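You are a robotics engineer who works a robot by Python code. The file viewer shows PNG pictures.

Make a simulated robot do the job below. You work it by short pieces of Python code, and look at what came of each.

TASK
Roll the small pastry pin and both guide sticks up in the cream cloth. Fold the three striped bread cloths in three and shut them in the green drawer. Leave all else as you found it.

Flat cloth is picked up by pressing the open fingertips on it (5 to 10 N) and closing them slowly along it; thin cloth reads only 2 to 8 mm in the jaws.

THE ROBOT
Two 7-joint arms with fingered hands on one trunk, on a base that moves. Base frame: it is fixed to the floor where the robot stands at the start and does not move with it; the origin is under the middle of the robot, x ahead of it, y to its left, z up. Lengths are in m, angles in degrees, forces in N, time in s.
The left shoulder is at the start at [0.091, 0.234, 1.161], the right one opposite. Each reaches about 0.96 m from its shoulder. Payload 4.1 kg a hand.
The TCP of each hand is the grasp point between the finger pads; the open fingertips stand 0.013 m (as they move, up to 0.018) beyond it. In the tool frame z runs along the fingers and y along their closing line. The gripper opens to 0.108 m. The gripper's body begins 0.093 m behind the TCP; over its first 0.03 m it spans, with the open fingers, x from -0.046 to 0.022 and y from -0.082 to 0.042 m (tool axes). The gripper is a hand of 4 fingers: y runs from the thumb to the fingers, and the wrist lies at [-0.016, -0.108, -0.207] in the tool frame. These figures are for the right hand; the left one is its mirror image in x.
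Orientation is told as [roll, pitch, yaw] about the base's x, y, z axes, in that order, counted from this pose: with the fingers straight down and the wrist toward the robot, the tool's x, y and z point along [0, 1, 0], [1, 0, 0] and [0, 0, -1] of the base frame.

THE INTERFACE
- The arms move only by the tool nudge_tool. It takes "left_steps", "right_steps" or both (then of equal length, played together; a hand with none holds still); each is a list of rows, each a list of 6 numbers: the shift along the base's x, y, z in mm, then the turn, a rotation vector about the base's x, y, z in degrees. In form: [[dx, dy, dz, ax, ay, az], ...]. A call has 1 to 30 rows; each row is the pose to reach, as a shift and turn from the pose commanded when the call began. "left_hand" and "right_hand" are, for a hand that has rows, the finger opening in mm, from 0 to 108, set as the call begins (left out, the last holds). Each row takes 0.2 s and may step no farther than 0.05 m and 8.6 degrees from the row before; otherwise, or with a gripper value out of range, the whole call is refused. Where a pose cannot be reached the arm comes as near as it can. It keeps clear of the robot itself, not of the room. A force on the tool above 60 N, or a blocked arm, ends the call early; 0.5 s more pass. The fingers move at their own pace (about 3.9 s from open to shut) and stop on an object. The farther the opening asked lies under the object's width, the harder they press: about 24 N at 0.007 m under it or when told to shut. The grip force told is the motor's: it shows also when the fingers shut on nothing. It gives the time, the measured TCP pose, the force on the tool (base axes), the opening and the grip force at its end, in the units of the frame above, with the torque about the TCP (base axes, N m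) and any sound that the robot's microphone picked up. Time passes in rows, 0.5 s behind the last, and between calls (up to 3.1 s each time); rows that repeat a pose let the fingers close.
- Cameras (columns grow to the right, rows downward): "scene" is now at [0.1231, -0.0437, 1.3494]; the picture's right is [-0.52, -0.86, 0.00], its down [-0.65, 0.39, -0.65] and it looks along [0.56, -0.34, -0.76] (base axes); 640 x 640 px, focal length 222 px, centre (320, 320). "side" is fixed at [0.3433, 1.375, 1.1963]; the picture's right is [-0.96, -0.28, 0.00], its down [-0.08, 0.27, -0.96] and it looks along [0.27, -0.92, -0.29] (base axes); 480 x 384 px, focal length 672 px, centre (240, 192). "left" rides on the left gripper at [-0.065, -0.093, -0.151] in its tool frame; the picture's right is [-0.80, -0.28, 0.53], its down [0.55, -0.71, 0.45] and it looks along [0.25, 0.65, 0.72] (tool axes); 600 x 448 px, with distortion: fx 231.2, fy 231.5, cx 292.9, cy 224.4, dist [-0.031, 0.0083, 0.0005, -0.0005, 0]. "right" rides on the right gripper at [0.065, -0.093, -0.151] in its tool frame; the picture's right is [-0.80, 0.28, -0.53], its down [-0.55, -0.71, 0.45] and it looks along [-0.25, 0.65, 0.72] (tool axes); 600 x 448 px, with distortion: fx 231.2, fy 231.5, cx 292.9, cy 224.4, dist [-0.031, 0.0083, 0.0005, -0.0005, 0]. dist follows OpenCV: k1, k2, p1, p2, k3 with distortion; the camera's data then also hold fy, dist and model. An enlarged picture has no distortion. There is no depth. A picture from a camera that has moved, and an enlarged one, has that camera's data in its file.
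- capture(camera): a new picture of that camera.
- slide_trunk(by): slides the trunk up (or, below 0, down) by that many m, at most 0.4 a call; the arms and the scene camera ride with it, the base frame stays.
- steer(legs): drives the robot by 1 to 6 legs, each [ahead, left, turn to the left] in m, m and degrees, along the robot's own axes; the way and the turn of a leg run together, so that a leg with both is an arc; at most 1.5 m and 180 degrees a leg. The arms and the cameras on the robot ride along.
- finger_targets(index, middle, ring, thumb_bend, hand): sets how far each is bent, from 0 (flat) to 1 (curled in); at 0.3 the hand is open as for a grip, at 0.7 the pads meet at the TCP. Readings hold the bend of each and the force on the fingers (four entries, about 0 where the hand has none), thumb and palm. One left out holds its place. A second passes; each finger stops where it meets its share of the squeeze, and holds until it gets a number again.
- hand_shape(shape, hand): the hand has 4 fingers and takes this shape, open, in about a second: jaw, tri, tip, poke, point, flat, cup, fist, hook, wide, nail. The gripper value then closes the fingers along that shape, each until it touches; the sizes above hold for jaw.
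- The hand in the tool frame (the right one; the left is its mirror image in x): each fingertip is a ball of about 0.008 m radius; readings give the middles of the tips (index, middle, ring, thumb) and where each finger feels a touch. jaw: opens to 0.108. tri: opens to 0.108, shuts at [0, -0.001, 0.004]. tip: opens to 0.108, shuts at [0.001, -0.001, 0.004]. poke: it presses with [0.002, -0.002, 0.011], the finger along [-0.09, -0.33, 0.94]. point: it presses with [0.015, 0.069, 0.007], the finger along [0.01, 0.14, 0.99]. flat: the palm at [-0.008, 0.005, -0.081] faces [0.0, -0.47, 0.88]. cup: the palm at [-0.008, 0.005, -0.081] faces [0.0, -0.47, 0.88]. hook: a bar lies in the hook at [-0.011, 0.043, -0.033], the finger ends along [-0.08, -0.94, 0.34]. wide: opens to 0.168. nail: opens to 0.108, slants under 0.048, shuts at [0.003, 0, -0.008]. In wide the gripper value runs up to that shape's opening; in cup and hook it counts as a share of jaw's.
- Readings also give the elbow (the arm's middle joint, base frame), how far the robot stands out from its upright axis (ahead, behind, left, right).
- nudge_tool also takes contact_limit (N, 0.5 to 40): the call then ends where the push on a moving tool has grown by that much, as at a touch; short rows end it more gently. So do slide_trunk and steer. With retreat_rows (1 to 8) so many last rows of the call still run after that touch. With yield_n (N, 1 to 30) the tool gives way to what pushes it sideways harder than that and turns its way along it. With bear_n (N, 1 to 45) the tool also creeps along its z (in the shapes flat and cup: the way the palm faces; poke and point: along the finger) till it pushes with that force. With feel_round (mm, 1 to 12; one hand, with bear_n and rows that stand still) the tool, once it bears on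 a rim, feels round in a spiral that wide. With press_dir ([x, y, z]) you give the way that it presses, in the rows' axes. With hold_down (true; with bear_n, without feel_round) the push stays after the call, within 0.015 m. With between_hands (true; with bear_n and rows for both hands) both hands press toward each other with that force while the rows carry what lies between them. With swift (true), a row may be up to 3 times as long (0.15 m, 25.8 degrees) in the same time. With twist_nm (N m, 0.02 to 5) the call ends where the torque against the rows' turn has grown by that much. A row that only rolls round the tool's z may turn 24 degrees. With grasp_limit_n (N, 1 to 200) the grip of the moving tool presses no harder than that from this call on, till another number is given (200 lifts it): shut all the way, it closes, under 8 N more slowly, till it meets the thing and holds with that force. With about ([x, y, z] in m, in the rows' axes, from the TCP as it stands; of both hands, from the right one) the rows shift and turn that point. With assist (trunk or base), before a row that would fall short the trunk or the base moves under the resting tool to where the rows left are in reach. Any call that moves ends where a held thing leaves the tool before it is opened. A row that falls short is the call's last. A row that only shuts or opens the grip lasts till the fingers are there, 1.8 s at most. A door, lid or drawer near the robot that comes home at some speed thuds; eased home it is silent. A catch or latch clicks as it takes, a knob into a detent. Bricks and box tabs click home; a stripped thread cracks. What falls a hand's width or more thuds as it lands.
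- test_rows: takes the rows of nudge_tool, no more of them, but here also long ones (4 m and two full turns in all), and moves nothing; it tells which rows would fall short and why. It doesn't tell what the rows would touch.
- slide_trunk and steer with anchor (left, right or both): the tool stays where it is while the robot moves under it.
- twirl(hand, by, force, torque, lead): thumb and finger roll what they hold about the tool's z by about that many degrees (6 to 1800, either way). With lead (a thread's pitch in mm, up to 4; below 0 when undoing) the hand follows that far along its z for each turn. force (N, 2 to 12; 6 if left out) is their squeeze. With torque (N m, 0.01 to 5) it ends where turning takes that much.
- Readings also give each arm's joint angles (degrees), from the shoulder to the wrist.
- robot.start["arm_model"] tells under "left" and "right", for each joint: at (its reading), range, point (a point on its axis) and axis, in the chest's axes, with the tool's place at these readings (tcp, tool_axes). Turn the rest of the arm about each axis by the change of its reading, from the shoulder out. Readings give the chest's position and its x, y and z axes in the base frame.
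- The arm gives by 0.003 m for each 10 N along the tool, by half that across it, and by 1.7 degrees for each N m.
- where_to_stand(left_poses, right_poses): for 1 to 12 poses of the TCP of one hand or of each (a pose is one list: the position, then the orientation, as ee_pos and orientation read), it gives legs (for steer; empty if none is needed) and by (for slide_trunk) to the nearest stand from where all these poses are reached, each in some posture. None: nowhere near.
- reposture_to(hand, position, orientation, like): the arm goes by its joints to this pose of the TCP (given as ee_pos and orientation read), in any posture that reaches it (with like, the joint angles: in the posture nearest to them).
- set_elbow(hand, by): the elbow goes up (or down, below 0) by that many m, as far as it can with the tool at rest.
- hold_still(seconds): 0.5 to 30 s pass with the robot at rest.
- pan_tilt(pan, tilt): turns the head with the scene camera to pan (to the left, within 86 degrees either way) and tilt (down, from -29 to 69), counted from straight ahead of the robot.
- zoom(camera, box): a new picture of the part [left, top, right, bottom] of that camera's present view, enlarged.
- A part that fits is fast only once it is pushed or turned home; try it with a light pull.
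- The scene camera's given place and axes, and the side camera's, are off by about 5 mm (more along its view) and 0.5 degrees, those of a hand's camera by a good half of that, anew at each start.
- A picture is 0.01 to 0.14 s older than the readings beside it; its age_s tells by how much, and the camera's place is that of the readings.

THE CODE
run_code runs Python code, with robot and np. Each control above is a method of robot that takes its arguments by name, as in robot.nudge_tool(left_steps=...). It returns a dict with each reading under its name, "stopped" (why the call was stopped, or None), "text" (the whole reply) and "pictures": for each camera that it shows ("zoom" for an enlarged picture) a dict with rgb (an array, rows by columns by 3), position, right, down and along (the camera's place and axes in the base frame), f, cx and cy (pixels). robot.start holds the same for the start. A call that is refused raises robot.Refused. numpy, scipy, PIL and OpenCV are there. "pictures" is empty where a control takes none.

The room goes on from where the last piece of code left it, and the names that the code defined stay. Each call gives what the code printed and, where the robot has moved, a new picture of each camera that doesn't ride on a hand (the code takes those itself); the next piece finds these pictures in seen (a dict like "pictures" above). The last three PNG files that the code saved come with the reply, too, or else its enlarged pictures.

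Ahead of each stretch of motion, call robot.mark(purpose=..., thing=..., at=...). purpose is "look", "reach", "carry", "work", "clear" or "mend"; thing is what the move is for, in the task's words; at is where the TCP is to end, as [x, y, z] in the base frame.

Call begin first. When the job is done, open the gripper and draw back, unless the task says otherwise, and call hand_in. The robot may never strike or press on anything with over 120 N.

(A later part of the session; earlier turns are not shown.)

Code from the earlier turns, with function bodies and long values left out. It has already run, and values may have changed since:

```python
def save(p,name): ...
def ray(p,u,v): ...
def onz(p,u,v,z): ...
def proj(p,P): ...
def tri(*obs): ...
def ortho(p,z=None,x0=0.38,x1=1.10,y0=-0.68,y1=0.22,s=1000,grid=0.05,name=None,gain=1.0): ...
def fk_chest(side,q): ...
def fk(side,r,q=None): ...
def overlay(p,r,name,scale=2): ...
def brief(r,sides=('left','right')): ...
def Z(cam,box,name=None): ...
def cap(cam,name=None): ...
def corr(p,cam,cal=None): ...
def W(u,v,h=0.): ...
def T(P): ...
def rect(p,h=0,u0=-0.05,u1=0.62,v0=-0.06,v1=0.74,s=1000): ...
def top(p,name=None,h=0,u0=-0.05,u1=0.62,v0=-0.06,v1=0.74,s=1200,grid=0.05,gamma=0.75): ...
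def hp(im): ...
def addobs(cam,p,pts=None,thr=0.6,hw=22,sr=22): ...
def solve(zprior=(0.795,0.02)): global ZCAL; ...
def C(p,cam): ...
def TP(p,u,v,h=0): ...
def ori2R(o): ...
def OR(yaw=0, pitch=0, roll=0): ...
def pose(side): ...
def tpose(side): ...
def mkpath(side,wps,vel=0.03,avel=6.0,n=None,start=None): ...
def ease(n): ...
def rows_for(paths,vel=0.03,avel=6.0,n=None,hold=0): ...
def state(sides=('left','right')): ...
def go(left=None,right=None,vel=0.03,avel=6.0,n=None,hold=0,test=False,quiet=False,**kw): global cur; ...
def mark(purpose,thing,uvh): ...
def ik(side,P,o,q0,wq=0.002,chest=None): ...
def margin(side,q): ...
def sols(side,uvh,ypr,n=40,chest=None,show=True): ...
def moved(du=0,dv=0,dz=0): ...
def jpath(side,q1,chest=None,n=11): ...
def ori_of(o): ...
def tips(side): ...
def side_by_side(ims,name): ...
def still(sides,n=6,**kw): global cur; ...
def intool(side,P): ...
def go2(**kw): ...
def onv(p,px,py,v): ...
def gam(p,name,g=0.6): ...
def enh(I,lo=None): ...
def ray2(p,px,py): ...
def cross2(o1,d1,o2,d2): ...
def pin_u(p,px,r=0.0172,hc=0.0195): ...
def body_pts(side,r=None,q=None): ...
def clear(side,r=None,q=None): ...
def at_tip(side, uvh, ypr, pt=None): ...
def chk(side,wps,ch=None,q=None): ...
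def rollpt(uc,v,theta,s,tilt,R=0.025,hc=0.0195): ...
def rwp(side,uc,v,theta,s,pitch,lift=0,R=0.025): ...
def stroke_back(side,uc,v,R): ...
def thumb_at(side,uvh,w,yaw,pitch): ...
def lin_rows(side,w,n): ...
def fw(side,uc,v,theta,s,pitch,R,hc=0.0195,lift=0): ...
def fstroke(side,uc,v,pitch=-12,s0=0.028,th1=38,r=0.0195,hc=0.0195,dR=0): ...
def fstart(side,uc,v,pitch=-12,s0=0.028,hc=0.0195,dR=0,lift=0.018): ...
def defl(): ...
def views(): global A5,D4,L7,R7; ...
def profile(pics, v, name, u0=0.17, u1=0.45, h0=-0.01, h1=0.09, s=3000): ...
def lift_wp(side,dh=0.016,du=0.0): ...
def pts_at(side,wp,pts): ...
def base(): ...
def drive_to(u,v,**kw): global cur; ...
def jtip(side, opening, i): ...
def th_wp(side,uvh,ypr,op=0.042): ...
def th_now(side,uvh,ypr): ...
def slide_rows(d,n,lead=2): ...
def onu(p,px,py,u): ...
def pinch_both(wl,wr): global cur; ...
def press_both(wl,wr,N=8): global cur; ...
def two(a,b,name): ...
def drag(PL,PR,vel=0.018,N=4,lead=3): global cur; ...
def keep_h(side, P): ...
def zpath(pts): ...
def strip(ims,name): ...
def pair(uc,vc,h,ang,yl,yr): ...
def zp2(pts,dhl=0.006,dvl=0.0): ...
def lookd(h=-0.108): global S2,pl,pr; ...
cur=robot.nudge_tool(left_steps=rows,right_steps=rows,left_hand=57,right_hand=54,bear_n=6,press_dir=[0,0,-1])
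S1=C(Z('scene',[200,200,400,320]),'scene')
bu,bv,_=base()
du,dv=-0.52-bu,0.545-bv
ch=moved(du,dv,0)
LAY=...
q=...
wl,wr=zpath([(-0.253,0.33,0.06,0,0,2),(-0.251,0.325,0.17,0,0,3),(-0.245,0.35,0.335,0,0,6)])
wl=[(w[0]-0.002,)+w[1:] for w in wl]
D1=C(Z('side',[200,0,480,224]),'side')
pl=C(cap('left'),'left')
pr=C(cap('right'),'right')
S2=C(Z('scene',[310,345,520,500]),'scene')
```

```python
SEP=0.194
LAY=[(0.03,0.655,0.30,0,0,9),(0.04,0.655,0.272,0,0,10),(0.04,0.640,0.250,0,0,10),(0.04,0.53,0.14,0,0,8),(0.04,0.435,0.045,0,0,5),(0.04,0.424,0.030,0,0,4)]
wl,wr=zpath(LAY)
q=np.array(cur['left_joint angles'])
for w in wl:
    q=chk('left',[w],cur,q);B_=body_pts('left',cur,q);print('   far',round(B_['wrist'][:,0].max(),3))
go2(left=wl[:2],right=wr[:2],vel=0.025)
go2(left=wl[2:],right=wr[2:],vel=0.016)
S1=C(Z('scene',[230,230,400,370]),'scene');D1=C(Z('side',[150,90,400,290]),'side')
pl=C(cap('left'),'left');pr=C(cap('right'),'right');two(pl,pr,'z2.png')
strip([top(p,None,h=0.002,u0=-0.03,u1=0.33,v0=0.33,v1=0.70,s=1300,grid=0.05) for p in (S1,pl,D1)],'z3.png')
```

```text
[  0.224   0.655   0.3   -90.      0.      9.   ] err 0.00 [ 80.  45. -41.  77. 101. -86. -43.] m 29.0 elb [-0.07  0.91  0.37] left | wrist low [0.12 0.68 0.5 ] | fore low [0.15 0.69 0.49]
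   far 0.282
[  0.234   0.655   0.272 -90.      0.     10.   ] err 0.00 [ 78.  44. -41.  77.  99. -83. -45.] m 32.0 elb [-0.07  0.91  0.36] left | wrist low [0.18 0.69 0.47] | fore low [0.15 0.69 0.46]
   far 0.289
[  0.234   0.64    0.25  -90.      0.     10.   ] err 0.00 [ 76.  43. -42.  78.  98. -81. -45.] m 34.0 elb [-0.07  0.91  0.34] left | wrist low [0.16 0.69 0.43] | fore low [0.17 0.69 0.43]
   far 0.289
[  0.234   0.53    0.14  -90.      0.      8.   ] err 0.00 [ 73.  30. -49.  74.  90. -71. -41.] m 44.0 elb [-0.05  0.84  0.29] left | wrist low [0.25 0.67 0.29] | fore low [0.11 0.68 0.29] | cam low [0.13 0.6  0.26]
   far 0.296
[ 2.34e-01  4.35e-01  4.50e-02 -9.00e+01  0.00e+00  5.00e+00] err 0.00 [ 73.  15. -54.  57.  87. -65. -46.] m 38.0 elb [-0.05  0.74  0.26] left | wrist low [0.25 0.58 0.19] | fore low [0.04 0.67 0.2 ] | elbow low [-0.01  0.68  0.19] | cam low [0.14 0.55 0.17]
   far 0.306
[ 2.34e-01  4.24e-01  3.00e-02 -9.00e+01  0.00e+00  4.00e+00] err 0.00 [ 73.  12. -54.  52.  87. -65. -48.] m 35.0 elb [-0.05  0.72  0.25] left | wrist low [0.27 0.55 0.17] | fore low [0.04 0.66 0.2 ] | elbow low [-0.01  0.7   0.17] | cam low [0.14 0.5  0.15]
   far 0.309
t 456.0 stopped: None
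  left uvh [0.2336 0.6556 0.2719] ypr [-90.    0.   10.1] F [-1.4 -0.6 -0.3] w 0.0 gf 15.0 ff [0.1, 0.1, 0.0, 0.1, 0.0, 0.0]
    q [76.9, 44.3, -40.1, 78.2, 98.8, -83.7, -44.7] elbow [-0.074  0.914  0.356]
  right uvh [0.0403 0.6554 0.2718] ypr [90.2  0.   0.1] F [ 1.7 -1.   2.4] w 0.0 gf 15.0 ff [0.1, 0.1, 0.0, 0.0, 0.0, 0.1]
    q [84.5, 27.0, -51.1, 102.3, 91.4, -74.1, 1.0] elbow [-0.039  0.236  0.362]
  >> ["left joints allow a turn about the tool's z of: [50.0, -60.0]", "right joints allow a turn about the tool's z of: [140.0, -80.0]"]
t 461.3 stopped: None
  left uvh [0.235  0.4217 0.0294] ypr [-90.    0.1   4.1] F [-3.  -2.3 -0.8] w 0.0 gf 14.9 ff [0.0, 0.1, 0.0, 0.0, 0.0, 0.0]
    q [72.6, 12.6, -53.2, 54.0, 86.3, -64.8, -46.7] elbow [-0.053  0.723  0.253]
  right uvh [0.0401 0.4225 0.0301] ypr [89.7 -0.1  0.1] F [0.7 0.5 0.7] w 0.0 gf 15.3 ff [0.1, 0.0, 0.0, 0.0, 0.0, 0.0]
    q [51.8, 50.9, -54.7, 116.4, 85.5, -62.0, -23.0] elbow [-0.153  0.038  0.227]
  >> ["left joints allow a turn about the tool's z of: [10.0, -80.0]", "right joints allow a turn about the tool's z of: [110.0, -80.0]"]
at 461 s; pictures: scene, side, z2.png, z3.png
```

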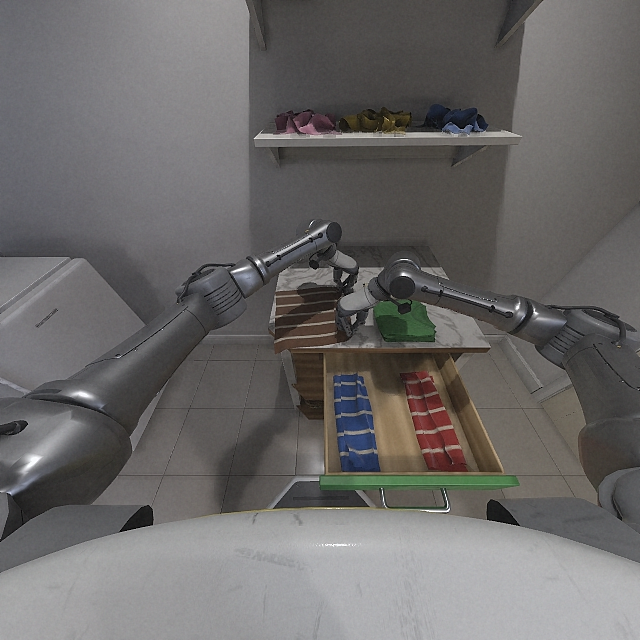

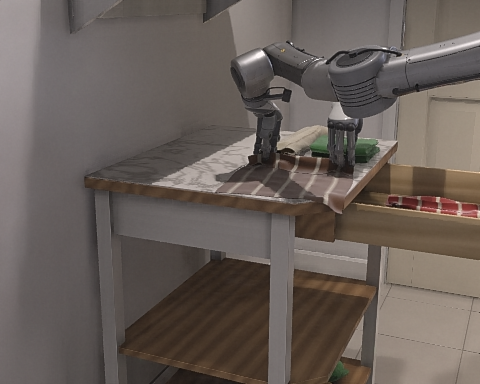

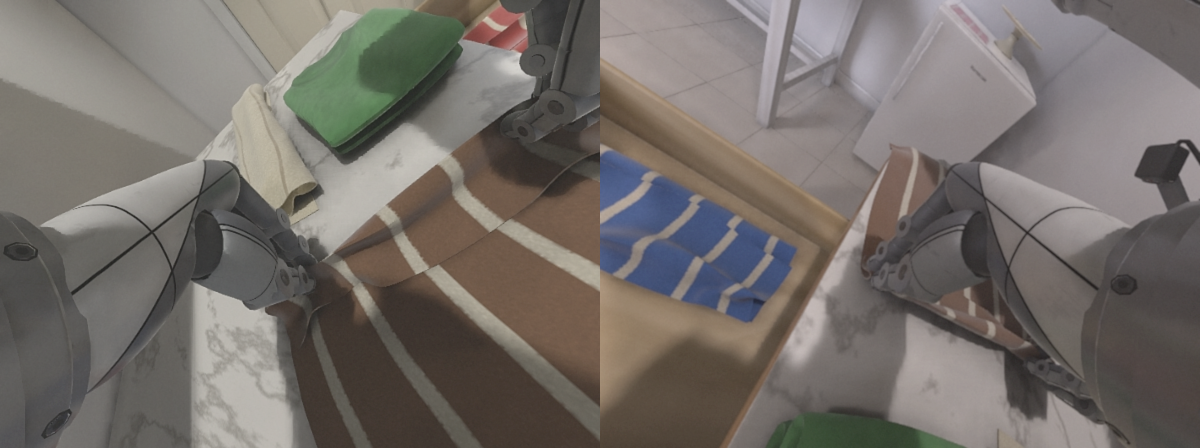

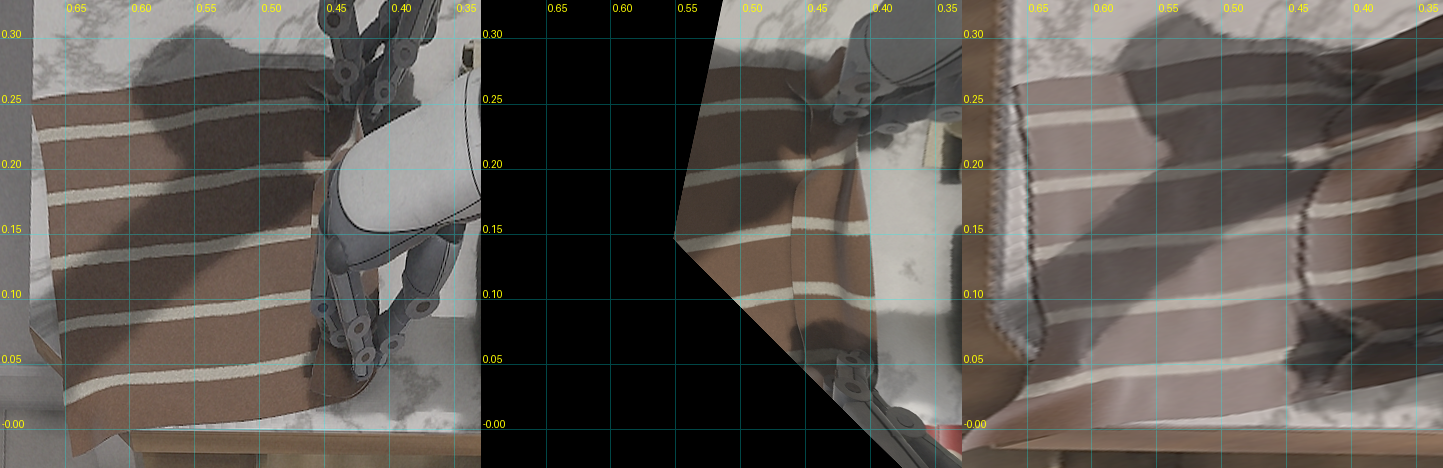

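```python
mark('reach','the brown striped cloth, a third in from its end',(0.041,0.5475,0.0155))
still(['left','right'],n=1,left_hand=16,right_hand=16)
wl=[(0.234,0.428,0.058,-90,0,3),(0.231,0.49,0.072,-87,-0.5,1),(0.228,0.557,0.05,-85,-1.3,0),(0.2275,0.5665,0.024,-84.5,-1.3,0)]
wr=[(0.040,0.428,0.058,90,0,0),(0.040,0.48,0.072,93,-0.7,0),(0.040,0.539,0.05,95,-1.5,0),(0.040,0.5475,0.024,95.5,-1.5,0)]
chk('left',wl);chk('right',wr)
go2(left=wl,right=wr,vel=0.022,left_hand=44,right_hand=44)
print(tips('left'),tips('right'))
S1=C(Z('scene',[230,230,400,370]),'scene');D1=C(Z('side',[150,90,400,290]),'side')
pl=C(cap('left'),'left');pr=C(cap('right'),'right');two(pl,pr,'z2.png')
strip([top(p,None,h=0.002,u0=-0.03,u1=0.33,v0=0.33,v1=0.70,s=1300,grid=0.05) for p in (S1,pl,pr)],'z3.png')
```

```text
t 463.1 stopped: None
  left uvh [0.2339 0.4238 0.0301] ypr [-90.    0.    4.2] F [-0.7 -1.8 -1. ] w 0.017 gf 0.1 ff [0.0, 0.0, 0.0, 0.0, 0.0, 0.0]
    q [72.3, 13.1, -53.3, 55.0, 86.1, -64.8, -46.2] elbow [-0.053  0.727  0.251]
  right uvh [0.04   0.4237 0.0301] ypr [89.7 -0.   0.1] F [-0.2 -0.8 -1.3] w 0.0164 gf 0.0 ff [0.1, 0.1, 0.1, 0.0, 0.0, 0.1]
    q [51.8, 50.8, -54.7, 116.4, 85.3, -62.0, -22.8] elbow [-0.153  0.039  0.227]
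[ 2.34e-01  4.28e-01  5.80e-02 -9.00e+01  0.00e+00  3.00e+00] err 0.00 [ 75.  13. -52.  54.  88. -68. -46.] m 36.0 elb [-0.05  0.73  0.27] left | wrist low [0.26 0.57 0.2 ] | fore low [0.05 0.66 0.22] | elbow low [-0.    0.69  0.18] | cam low [0.14 0.5  0.18]
[ 2.31e-01  4.90e-01  7.20e-02 -8.70e+01 -5.00e-01  1.00e+00] err 0.00 [ 71.  22. -50.  63.  89. -70. -42.] m 45.0 elb [-0.05  0.79  0.26] left | wrist low [0.26 0.63 0.21] | fore low [0.08 0.68 0.23] | cam low [0.14 0.6  0.2 ]
[ 2.28e-01  5.57e-01  5.00e-02 -8.50e+01 -1.30e+00  0.00e+00] err 0.00 [ 66.  29. -49.  68.  91. -70. -43.] m 45.0 elb [-0.06  0.84  0.24] left | wrist low [0.27 0.68 0.19] | fore low [0.11 0.7  0.22] | cam low [0.17 0.67 0.18]
[ 2.28e-01  5.66e-01  2.40e-02 -8.45e+01 -1.30e+00  0.00e+00] err 0.00 [ 64.  29. -49.  67.  90. -69. -45.] m 46.0 elb [-0.07  0.84  0.23] left | wrist low [0.26 0.7  0.16] | fore low [0.15 0.67 0.2 ] | cam low [0.13 0.67 0.15]
[4.00e-02 4.28e-01 5.80e-02 9.00e+01 0.00e+00 0.00e+00] err 0.00 [ 54.  51. -53. 117.  88. -64. -22.] m 27.0 elb [-0.14  0.04  0.24] right | wrist low [0.15 0.29 0.2 ] | fore low [0.01 0.22 0.2 ] | cam low [-0.01  0.32  0.19]
[ 4.0e-02  4.8e-01  7.2e-02  9.3e+01 -7.0e-01  0.0e+00] err 0.00 [ 58.  45. -55. 115.  87. -65. -20.] m 29.0 elb [-0.12  0.08  0.24] right | wrist low [0.15 0.34 0.21] | fore low [-0.    0.21  0.21] | cam low [0.   0.36 0.2 ]
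[ 4.00e-02  5.39e-01  5.00e-02  9.50e+01 -1.50e+00  0.00e+00] err 0.00 [ 59.  37. -58. 110.  83. -63. -19.] m 34.0 elb [-0.1   0.13  0.22] right | wrist low [0.16 0.41 0.19] | fore low [0.01 0.26 0.18] | elbow low [-0.01  0.11  0.27] | cam low [0.01 0.42 0.18]
[ 4.00e-02  5.48e-01  2.40e-02  9.55e+01 -1.50e+00  0.00e+00] err 0.00 [ 58.  35. -60. 108.  81. -62. -21.] m 36.0 elb [-0.1   0.14  0.21] right | wrist low [0.16 0.41 0.16] | fore low [0.01 0.27 0.16] | elbow low [-0.01  0.12  0.25] | cam low [0.01 0.43 0.15]
t 466.3 stopped: None
  left uvh [0.228  0.5665 0.0236] ypr [-84.8  -1.3  -0.4] F [-0.9 -1.  -0.7] w 0.042 gf 0.1 ff [0.0, 0.1, 0.0, 0.0, 0.0, 0.0]
    q [63.8, 28.7, -48.8, 67.9, 90.3, -69.1, -44.9] elbow [-0.072  0.845  0.231]
  right uvh [0.0402 0.547  0.0242] ypr [95.4 -1.7 -0.1] F [ 0.5 -1.2  2.2] w 0.0418 gf 0.1 ff [0.0, 0.1, 0.1, 0.0, 0.0, 0.1]
    q [57.5, 35.4, -59.5, 108.7, 80.7, -62.1, -20.3] elbow [-0.102  0.134  0.205]
  >> ["left joints allow a turn about the tool's z of: [30.0, -90.0]", "right joints allow a turn about the tool's z of: [110.0, -90.0]"]
[[0.222  0.5367 0.0203]
 [0.2406 0.5385 0.0189]
 [0.2592 0.5386 0.0233]
 [0.227  0.5961 0.0203]] [[0.0288 0.5762 0.0202]
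 [0.0473 0.5785 0.0204]
 [0.0661 0.58   0.0247]
 [0.0457 0.5174 0.0205]]
at 466 s; pictures: scene, side, z2.png, z3.png
```

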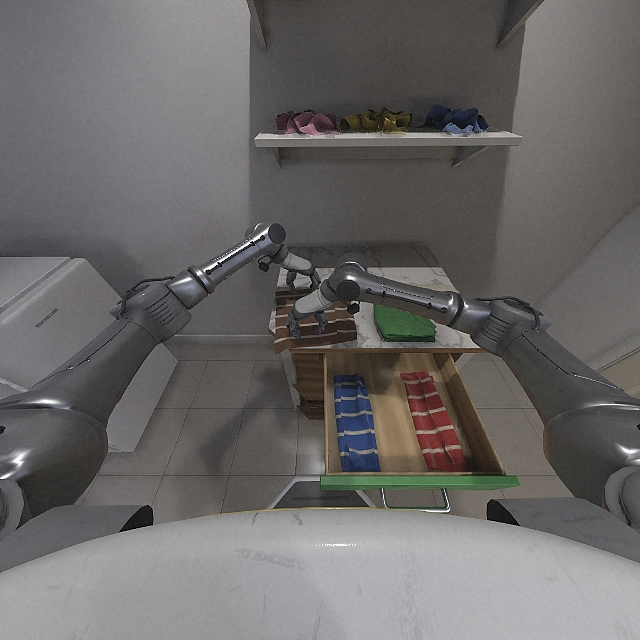

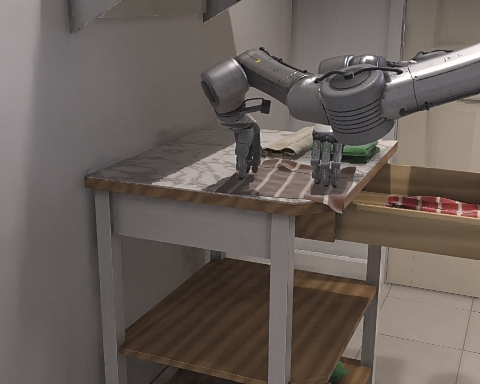

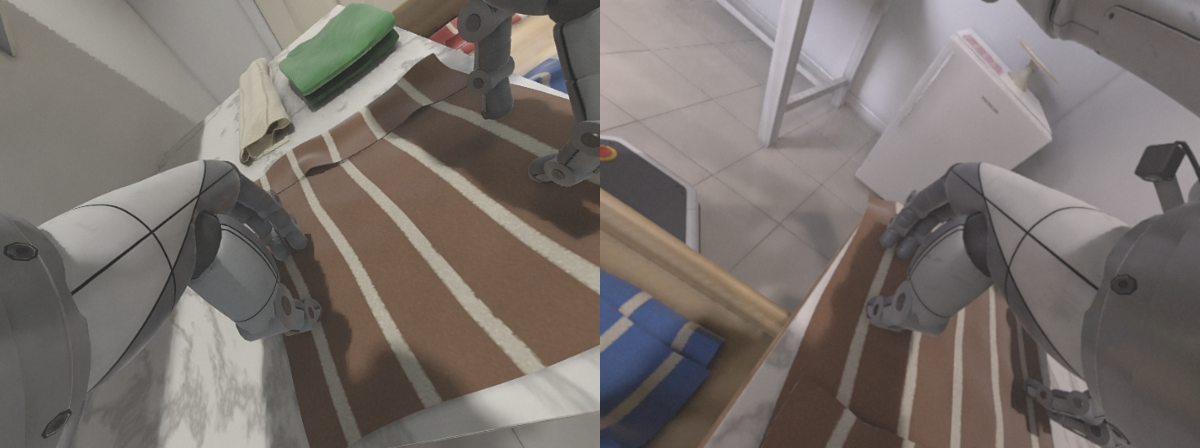

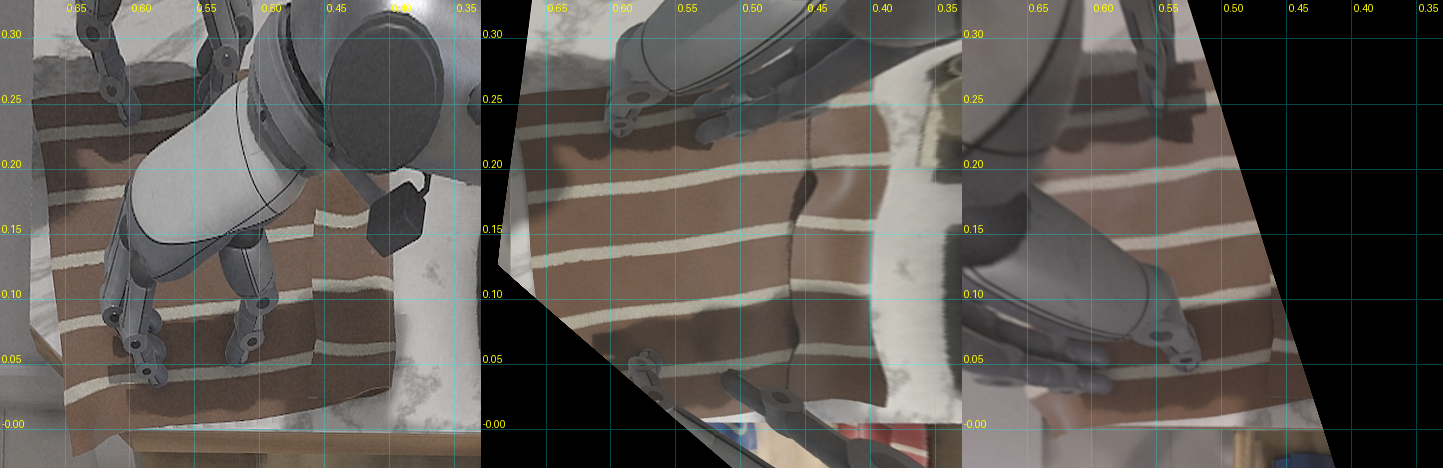

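```python
press_both((0.2275,0.5655,0.0155,-84.5,-1.3,0),(0.040,0.5465,0.0155,95.5,-1.5,0))
still(['left','right'],n=7,bear_n=8,left_hand=14,right_hand=14,grasp_limit_n=12)
still(['left','right'],n=3,bear_n=6,left_hand=0,right_hand=0,grasp_limit_n=15)
mark('work','lift the brown striped cloth at its second fold',(-0.03,0.53,0.28))
pl,_=tpose('left');pr,_=tpose('right')
go2(left=[(pl[0],pl[1]-0.003,0.05)],right=[(pr[0]-0.001,pr[1]-0.003,0.05)],vel=0.012)
D1=C(Z('side',[150,60,400,260]),'side');gam(D1,'z1.png')
pl=C(cap('left'),'left');pr=C(cap('right'),'right');two(pl,pr,'z2.png')
```

```text
t 467.8 stopped: None
  left uvh [0.2274 0.5649 0.0133] ypr [-84.3  -1.    0.2] F [-1.1  1.   8.7] w 0.0445 gf 0.0 ff [0.0, 0.0, 0.0, 0.1, 6.9, 0.1]
    q [63.2, 28.1, -49.2, 67.5, 89.0, -68.0, -44.9] elbow [-0.074  0.842  0.225]
  right uvh [0.0393 0.5473 0.0148] ypr [95.9 -0.9 -0.1] F [ 0.2 -4.4 10.4] w 0.0426 gf 0.1 ff [0.1, 0.0, 0.1, 0.0, 0.0, 0.0]
    q [57.3, 34.8, -60.3, 107.6, 80.3, -62.2, -21.3] elbow [-0.101  0.137  0.202]
t 470.4 stopped: None
  left uvh [0.2275 0.5641 0.0126] ypr [-84.3  -1.5   0.1] F [-1.5 -0.4  7.9] w 0.0103 gf 0.7 ff [0.1, 0.0, 0.0, 0.0, 0.1, 0.1]
    q [62.9, 28.0, -48.9, 67.5, 89.2, -67.9, -45.2] elbow [-0.074  0.842  0.223]
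  right uvh [0.0396 0.5475 0.014 ] ypr [95.9 -1.2 -0. ] F [-0.8 -1.1  9.1] w 0.0084 gf 0.8 ff [0.1, 0.0, 0.0, 0.1, 0.1, 0.0]
    q [57.1, 34.8, -60.2, 107.6, 80.4, -62.0, -21.5] elbow [-0.102  0.137  0.201]
t 471.7 stopped: None
  left uvh [0.2271 0.564  0.0125] ypr [-84.3  -1.5   0.1] F [-0.9 -0.4  5.4] w 0.0071 gf 15.0 ff [0.1, 0.0, 0.1, 0.0, 0.0, 0.0]
    q [62.8, 28.2, -48.9, 67.9, 89.2, -67.8, -45.0] elbow [-0.075  0.844  0.223]
  right uvh [0.0397 0.5463 0.0141] ypr [95.8 -1.2  0. ] F [-0.2 -2.4  6.5] w 0.004 gf 14.6 ff [0.0, 0.1, 0.0, 0.1, 0.1, 0.0]
    q [57.1, 34.9, -60.1, 107.7, 80.5, -62.0, -21.5] elbow [-0.103  0.135  0.201]
t 473.4 stopped: None
  left uvh [0.2275 0.5621 0.0478] ypr [-84.3  -1.3   0.1] F [-0.4 -0.4  0.4] w 0.0067 gf 15.2 ff [0.1, 0.1, 0.0, 0.0, 0.0, 0.1]
    q [64.7, 29.5, -47.9, 70.6, 89.5, -70.1, -41.8] elbow [-0.071  0.848  0.239]
  right uvh [0.0395 0.5436 0.0488] ypr [95.9 -1.2 -0. ] F [-0.5 -0.3 -0.2] w 0.0017 gf 14.8 ff [0.0, 0.0, 0.0, 0.0, 0.0, 0.0]
    q [59.4, 36.4, -58.1, 110.1, 82.8, -64.1, -19.3] elbow [-0.096  0.13   0.219]
  >> ["left joints allow a turn about the tool's z of: [30.0, -90.0]", "right joints allow a turn about the tool's z of: [110.0, -90.0]"]
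at 473 s; pictures: scene, side, z1.png, z2.png
```

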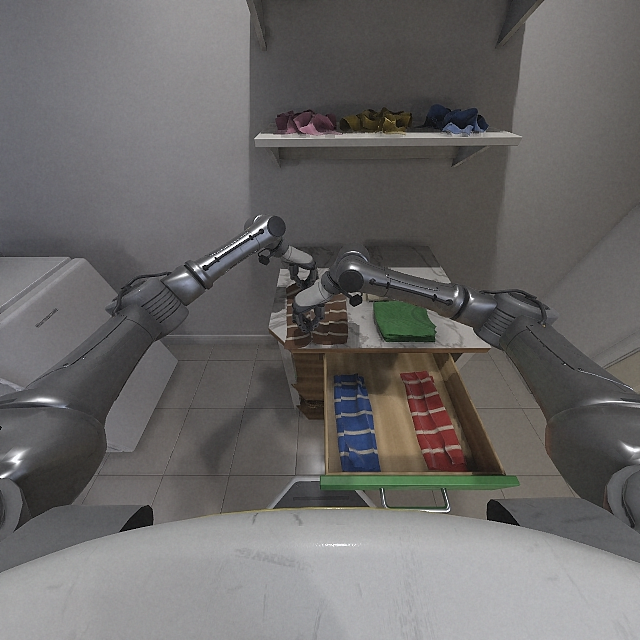

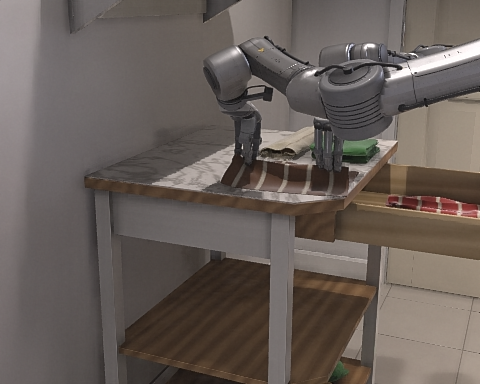

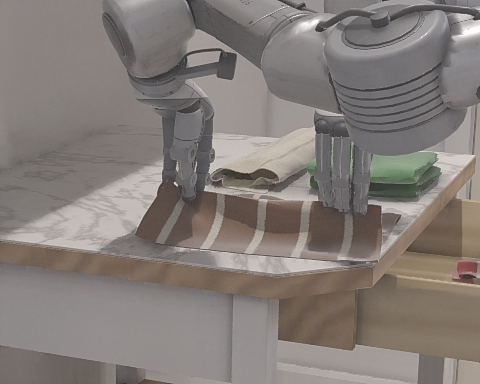

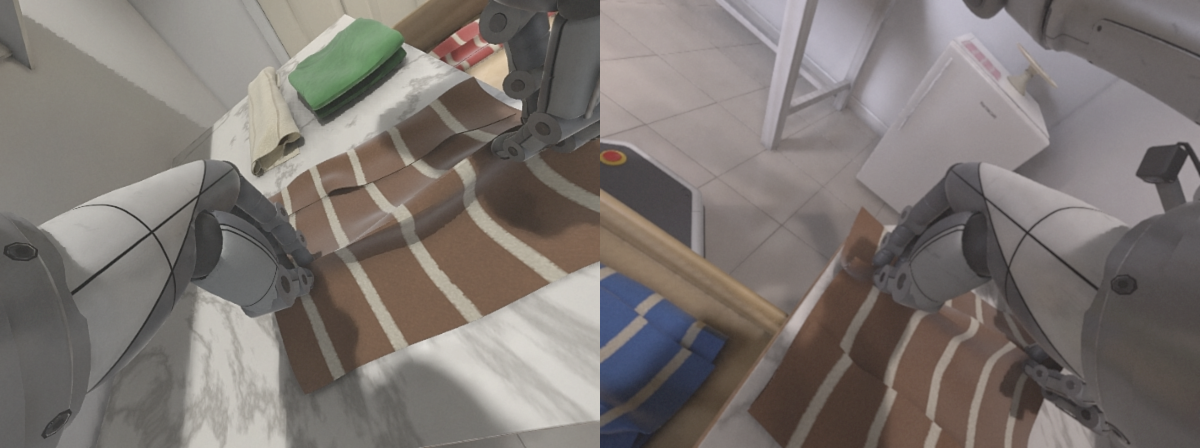

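```python
pl,_=tpose('left');pr,_=tpose('right');SEP=float(np.hypot(*(pl-pr)[:2]))+0.003;print(SEP)
def pair(uc,vc,h,ang,yl,yr):
    d=np.array([np.cos(np.radians(ang)),np.sin(np.radians(ang))])*SEP/2
    return (uc+d[0],vc+d[1],h,yl,0,0),(uc-d[0],vc-d[1],h,yr,0,0)
ps=[pair(0.128,0.545,0.10,5,-85,95),pair(0.095,0.528,0.19,3,-87,93),pair(0.042,0.52,0.295,0,-90,90)]
wl=[p[0] for p in ps];wr=[p[1] for p in ps]
q=chk('left',wl);print('far',body_pts('left',cur,q)['wrist'][:,0].max().round(3));chk('right',wr)
go2(left=wl,right=wr,vel=0.022)
D1=C(Z('side',[220,0,460,192]),'side');gam(D1,'z1.png')
pl=C(cap('left'),'left');pr=C(cap('right'),'right');two(pl,pr,'z2.png')
```

```text
0.19190804641412182
[  0.224   0.553   0.1   -85.      0.      0.   ] err 0.00 [ 69.  30. -48.  72.  91. -74. -38.] m 41.0 elb [-0.06  0.84  0.27] left | wrist low [0.25 0.69 0.24] | fore low [0.11 0.69 0.26] | cam low [0.13 0.66 0.23]
[  0.191   0.533   0.19  -87.      0.      0.   ] err 0.00 [ 74.  33. -45.  81.  94. -79. -29.] m 36.0 elb [-0.05  0.85  0.31] left | wrist low [0.24 0.67 0.34] | fore low [0.1  0.68 0.33] | cam low [0.1  0.64 0.32]
[  0.138   0.52    0.295 -90.      0.      0.   ] err 0.00 [ 80.  36. -42.  89. 100. -84. -21.] m 31.0 elb [-0.05  0.86  0.36] left | wrist low [0.2  0.64 0.44] | fore low [0.06 0.68 0.42] | cam low [0.05 0.63 0.43]
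far 0.225
[3.20e-02 5.37e-01 1.00e-01 9.50e+01 0.00e+00 0.00e+00] err 0.00 [ 63.  39. -56. 114.  86. -67. -15.] m 30.0 elb [-0.09  0.12  0.25] right | wrist low [0.16 0.42 0.24] | fore low [0.01 0.27 0.22] | elbow low [-0.02  0.11  0.27] | cam low [-0.    0.42  0.23]
[-1.00e-03  5.23e-01  1.90e-01  9.30e+01  0.00e+00  0.00e+00] err 0.00 [ 69.  44. -50. 122.  92. -71.  -5.] m 22.0 elb [-0.08  0.1   0.3 ] right | wrist low [0.13 0.41 0.34] | fore low [-0.02  0.19  0.29]
[-5.40e-02  5.20e-01  2.95e-01  9.00e+01  0.00e+00  0.00e+00] err 0.00 [ 78.  48. -43. 129. 101. -74.   9.] m 15.0 elb [-0.08  0.1   0.37] right | wrist low [-0.01  0.41  0.46] | fore low [-0.01  0.26  0.4 ] | elbow low [-0.01  0.1   0.3 ]
t 477.4 stopped: None
  left uvh [0.138  0.5205 0.2949] ypr [-89.9   0.2   0.2] F [-2.7 -1.4 -0.1] w 0.0065 gf 14.9 ff [0.0, 0.1, 0.0, 0.1, 0.1, 0.0]
    q [79.7, 36.6, -40.6, 90.8, 99.3, -85.1, -19.8] elbow [-0.054  0.864  0.356]
  right uvh [-0.0543  0.5205  0.2948] ypr [89.8 -0.1  0. ] F [ 2.1 -1.8 -1.6] w 0.0011 gf 15.0 ff [0.0, 0.1, 0.0, 0.1, 0.0, 0.0]
    q [77.6, 47.3, -41.8, 130.1, 100.0, -75.1, 10.3] elbow [-0.082  0.099  0.366]
  >> ["left joints allow a turn about the tool's z of: [70.0, -90.0]", "right joints allow a turn about the tool's z of: [200.0, -90.0]"]
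at 478 s; pictures: scene, side, z1.png, z2.png
```

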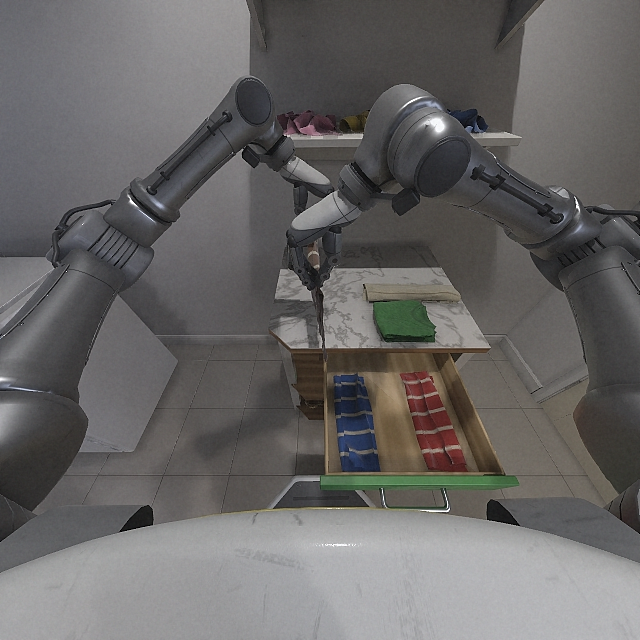

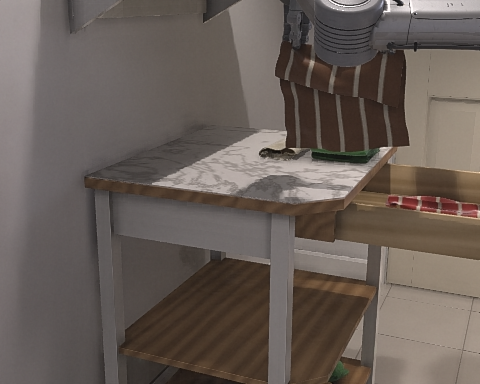

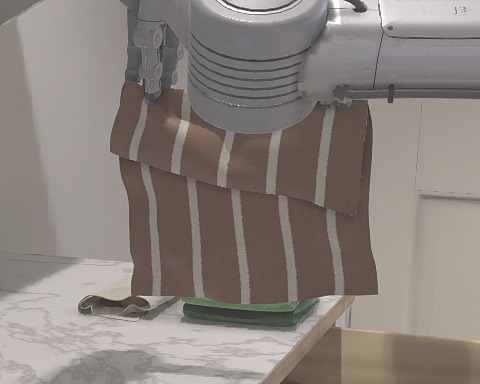

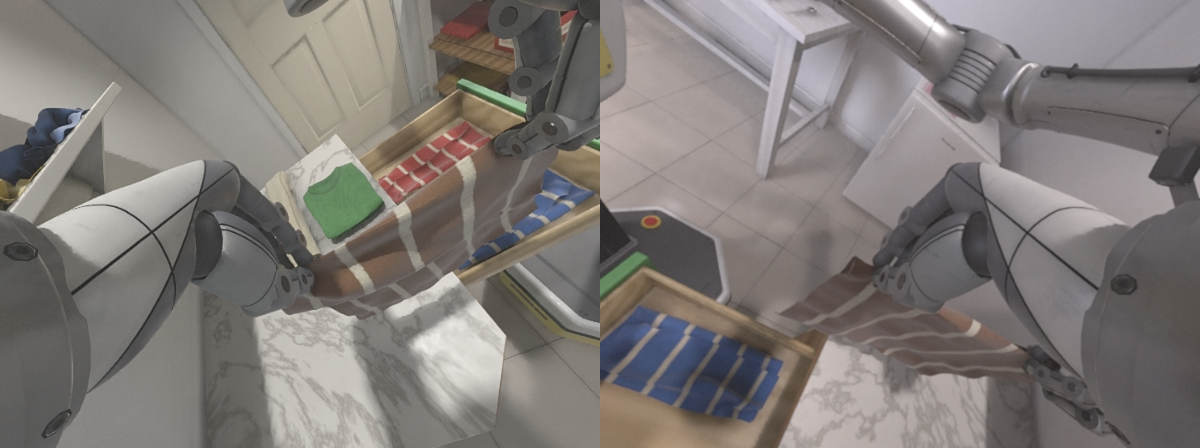

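```python
print('bottom',[onv(D1,*p,0.52) for p in[(131,296),(245,303),(378,294)]])
print('top',[onv(D1,*p,0.52) for p in[(124,84),(180,89),(367,100)]],'hem',[onv(D1,*p,0.535) for p in[(110,152),(175,172),(270,194),(357,215)]])
pl=C(pl,'left') if 'cam' not in pl else pl
B=C(Z('right',[160,230,460,420]),'right');gam(B,'z1.png');S3=C(Z('scene',[280,240,350,350]),'scene');gam(S3,'z2.png')
print(tips('left'),tips('right'))
```

```text
bottom [array([0.1563, 0.52  , 0.0773]), array([0.029 , 0.52  , 0.0802]), array([-0.1085,  0.52  ,  0.1012])]
top [array([0.1685, 0.52  , 0.3045]), array([0.1072, 0.52  , 0.3009]), array([-0.0845,  0.52  ,  0.295 ])] hem [array([0.1778, 0.535 , 0.2347]), array([0.1057, 0.535 , 0.217 ]), array([0.0045, 0.535 , 0.1994]), array([-0.0844,  0.535 ,  0.1831])]
[[0.13   0.5109 0.2919]
 [0.1478 0.5109 0.2912]
 [0.1659 0.5138 0.2942]
 [0.1362 0.5274 0.2943]] [[-0.0621  0.5277  0.2902]
 [-0.044   0.5255  0.2915]
 [-0.0264  0.5212  0.2933]
 [-0.0551  0.5131  0.2923]]
at 479 s; pictures: z1.png, z2.png
```

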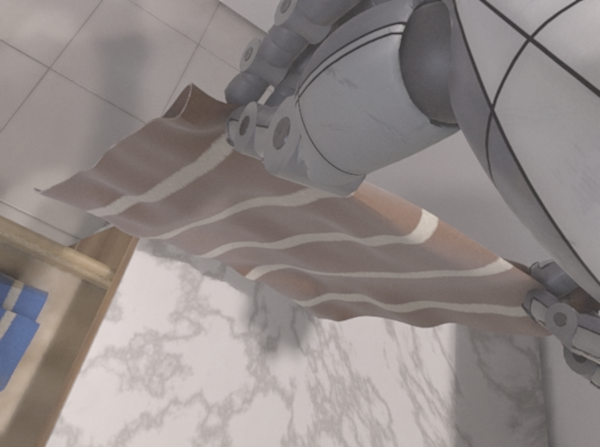

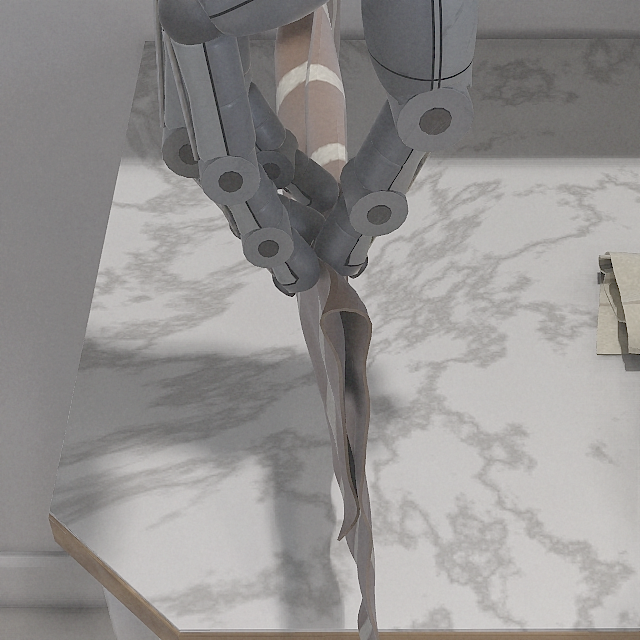

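```python
mark('carry','the brown striped cloth to the green drawer',(-0.238,0.257,0.105))
drive_to(-0.695,0.28)
wl,wr=zp2([(-0.238,0.268,0.20,0,0,1),(-0.237,0.256,0.108,0,0,2)],dhl=0,dvl=0.003)
chk('left',wl);chk('right',wr)
go2(left=wl,right=wr,vel=0.022)
def lookd2(h=-0.122):
    global S2,pl,pr
    S2=C(Z('scene',[262,280,392,410]),'scene')
    pl=C(cap('left'),'left');pr=C(cap('right'),'right')
    two(pl,pr,'z2.png')
    strip([top(p,None,h=h,u0=-0.32,u1=0.02,v0=0.20,v1=0.41,s=2000,grid=0.02) for p in (S2,pl,pr)],'z3.png')
    gam(S2,'z1.png')
lookd2()
```

```text
leg [np.float64(-0.1835), np.float64(-0.2399), 0] base (np.float64(-0.6953), np.float64(0.2696), 0.0) stopped None
t 481.4 stopped: None
  left uvh [-0.0448  0.2778  0.295 ] ypr [-89.9   0.2   0.2] F [-2.1 -0.7 -0.9] w 0.0065 gf 15.3 ff [0.1, 0.1, 0.1, 0.0, 0.0, 0.0]
    q [79.8, 36.6, -40.6, 90.8, 99.3, -85.1, -19.7] elbow [-0.237  0.622  0.356]
  right uvh [-0.2374  0.2787  0.2943] ypr [89.8 -0.1  0. ] F [ 0.9  0.1 -1.5] w 0.0011 gf 14.8 ff [0.0, 0.0, 0.1, 0.0, 0.0, 0.0]
    q [77.6, 47.3, -41.9, 130.2, 99.9, -75.1, 10.3] elbow [-0.266 -0.143  0.366]
[-4.60e-02  2.71e-01  2.00e-01 -9.00e+01  0.00e+00  1.00e+00] err 0.00 [ 72.  35. -45.  94.  92. -78. -22.] m 37.0 elb [-0.24  0.63  0.3 ] left | wrist low [0.01 0.4  0.35]
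[-4.50e-02  2.59e-01  1.08e-01 -9.00e+01  0.00e+00  2.00e+00] err 0.00 [ 65.  32. -49.  94.  85. -72. -25.] m 43.0 elb [-0.25  0.62  0.25] left | wrist low [0.01 0.39 0.26]
[-0.238  0.268  0.2   90.     0.     0.   ] err 0.00 [ 67.  48. -48. 134.  89. -71.   7.] m 10.0 elb [-0.28 -0.16  0.3 ] right
[-0.237  0.256  0.108 90.     0.     0.   ] err 0.00 [ 57.  47. -55. 134.  78. -67.   2.] m 10.0 elb [-0.31 -0.18  0.24] right
t 484.1 stopped: None
  left uvh [-0.0458  0.2588  0.1081] ypr [-90.   -0.1   1.9] F [-2.1 -1.5 -1.2] w 0.0065 gf 15.0 ff [0.1, 0.1, 0.0, 0.0, 0.0, 0.0]
    q [64.1, 32.3, -48.5, 94.9, 84.7, -72.8, -24.7] elbow [-0.258  0.624  0.243]
  right uvh [-0.2372  0.2556  0.1081] ypr [89.8 -0.1  0. ] F [-0.5 -1.5  1. ] w 0.0011 gf 15.1 ff [0.1, 0.0, 0.0, 0.0, 0.0, 0.0]
    q [56.8, 47.3, -54.8, 134.6, 77.0, -66.8, 2.5] elbow [-0.31  -0.178  0.241]
  >> ["left joints allow a turn about the tool's z of: [150.0, -90.0]", "right joints allow a turn about the tool's z of: [130.0, -90.0]"]
at 485 s; pictures: scene, side, z2.png, z3.png, z1.png
```

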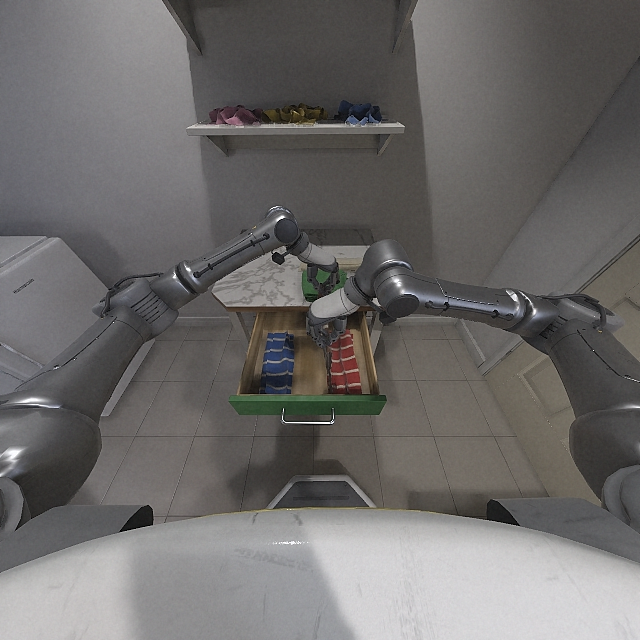

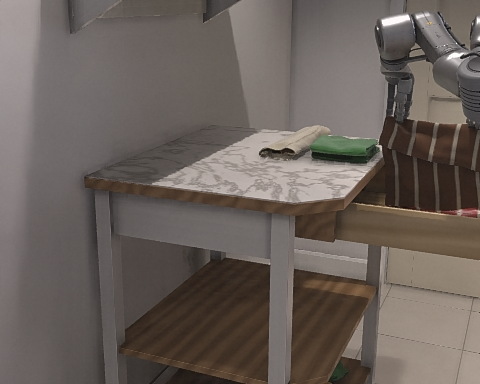

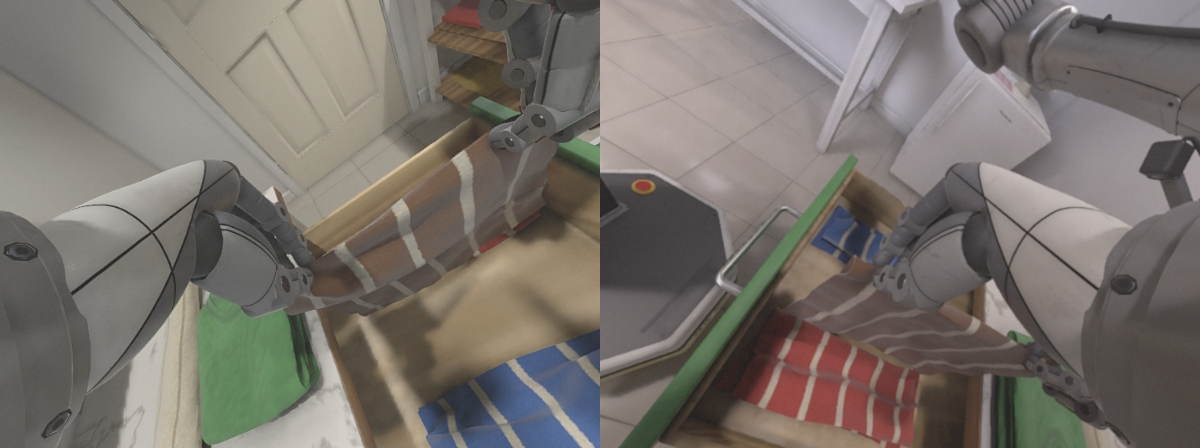

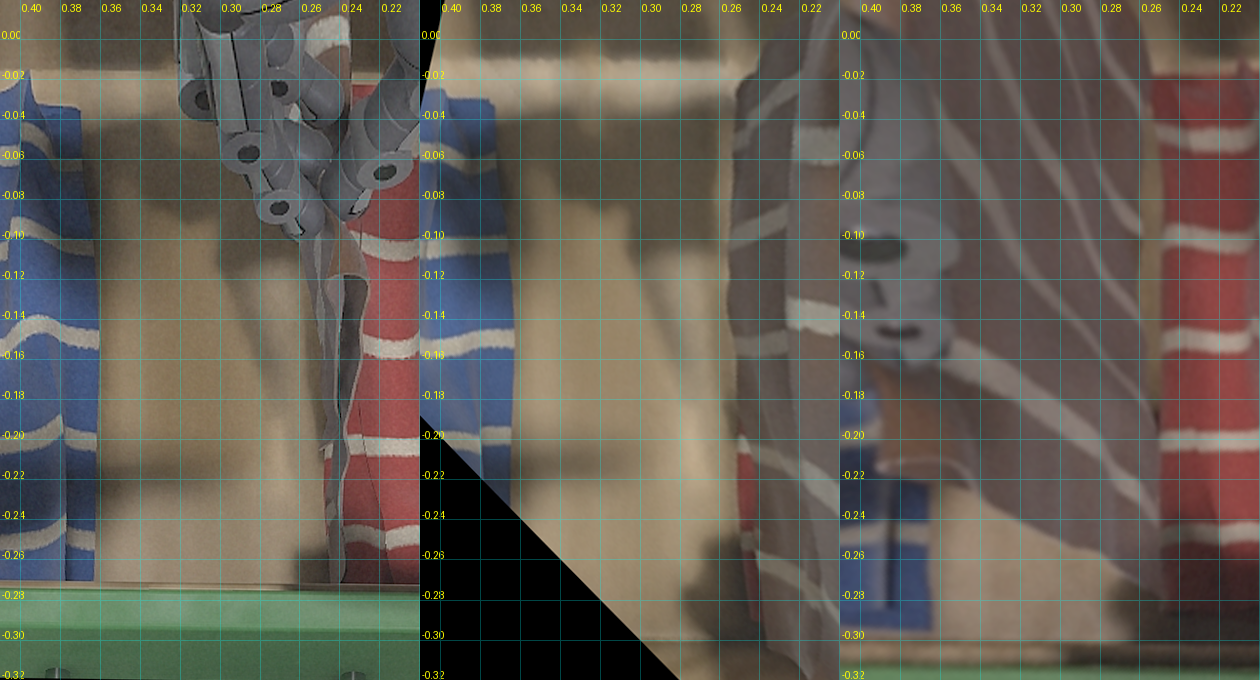

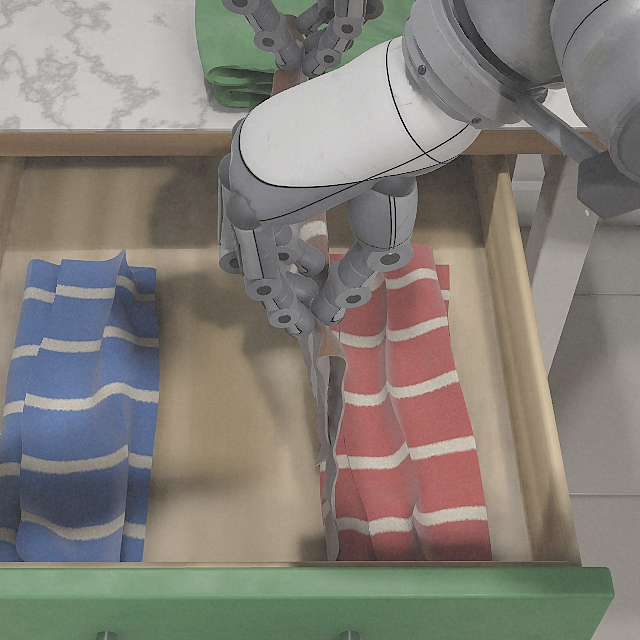

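```python
mark('work','fold the brown striped cloth in three',(-0.248,0.264,-0.096))
P=[(-0.238,0.262,0.097,0,0,2),(-0.239,0.272,0.081,0,0,3),(-0.243,0.308,0.045,0,0,5),(-0.247,0.344,0.009,0,0,7),(-0.248,0.350,-0.008,0,0,8)]
wl,wr=zpath(P)
wl=[(w[0],w[1]+d)+w[2:] for w,d in zip(wl,(0.002,0.003,0.005,0.007,0.007))]
go2(left=wl,right=wr,vel=0.012)
lookd2()
```

```text
t 488.3 stopped: None
  left uvh [-0.0564  0.3582 -0.0082] ypr [-90.1   0.    8.1] F [-2.4 -0.5 -0.1] w 0.0065 gf 14.8 ff [0.1, 0.0, 0.0, 0.1, 0.0, 0.0]
    q [49.0, 41.1, -50.2, 100.9, 77.9, -62.9, -36.4] elbow [-0.323  0.701  0.184]
  right uvh [-0.2485  0.3512 -0.0081] ypr [90.4 -0.1  0. ] F [ 0.8 -0.4  0.3] w 0.0011 gf 15.1 ff [0.0, 0.0, 0.1, 0.0, 0.0, 0.0]
    q [50.9, 30.5, -67.7, 122.5, 57.1, -63.5, 3.6] elbow [-0.307 -0.09   0.153]
  >> ["left joints allow a turn about the tool's z of: [160.0, -70.0]", "right joints allow a turn about the tool's z of: [90.0, -80.0]"]
at 489 s; pictures: scene, side, z2.png, z3.png, z1.png
```

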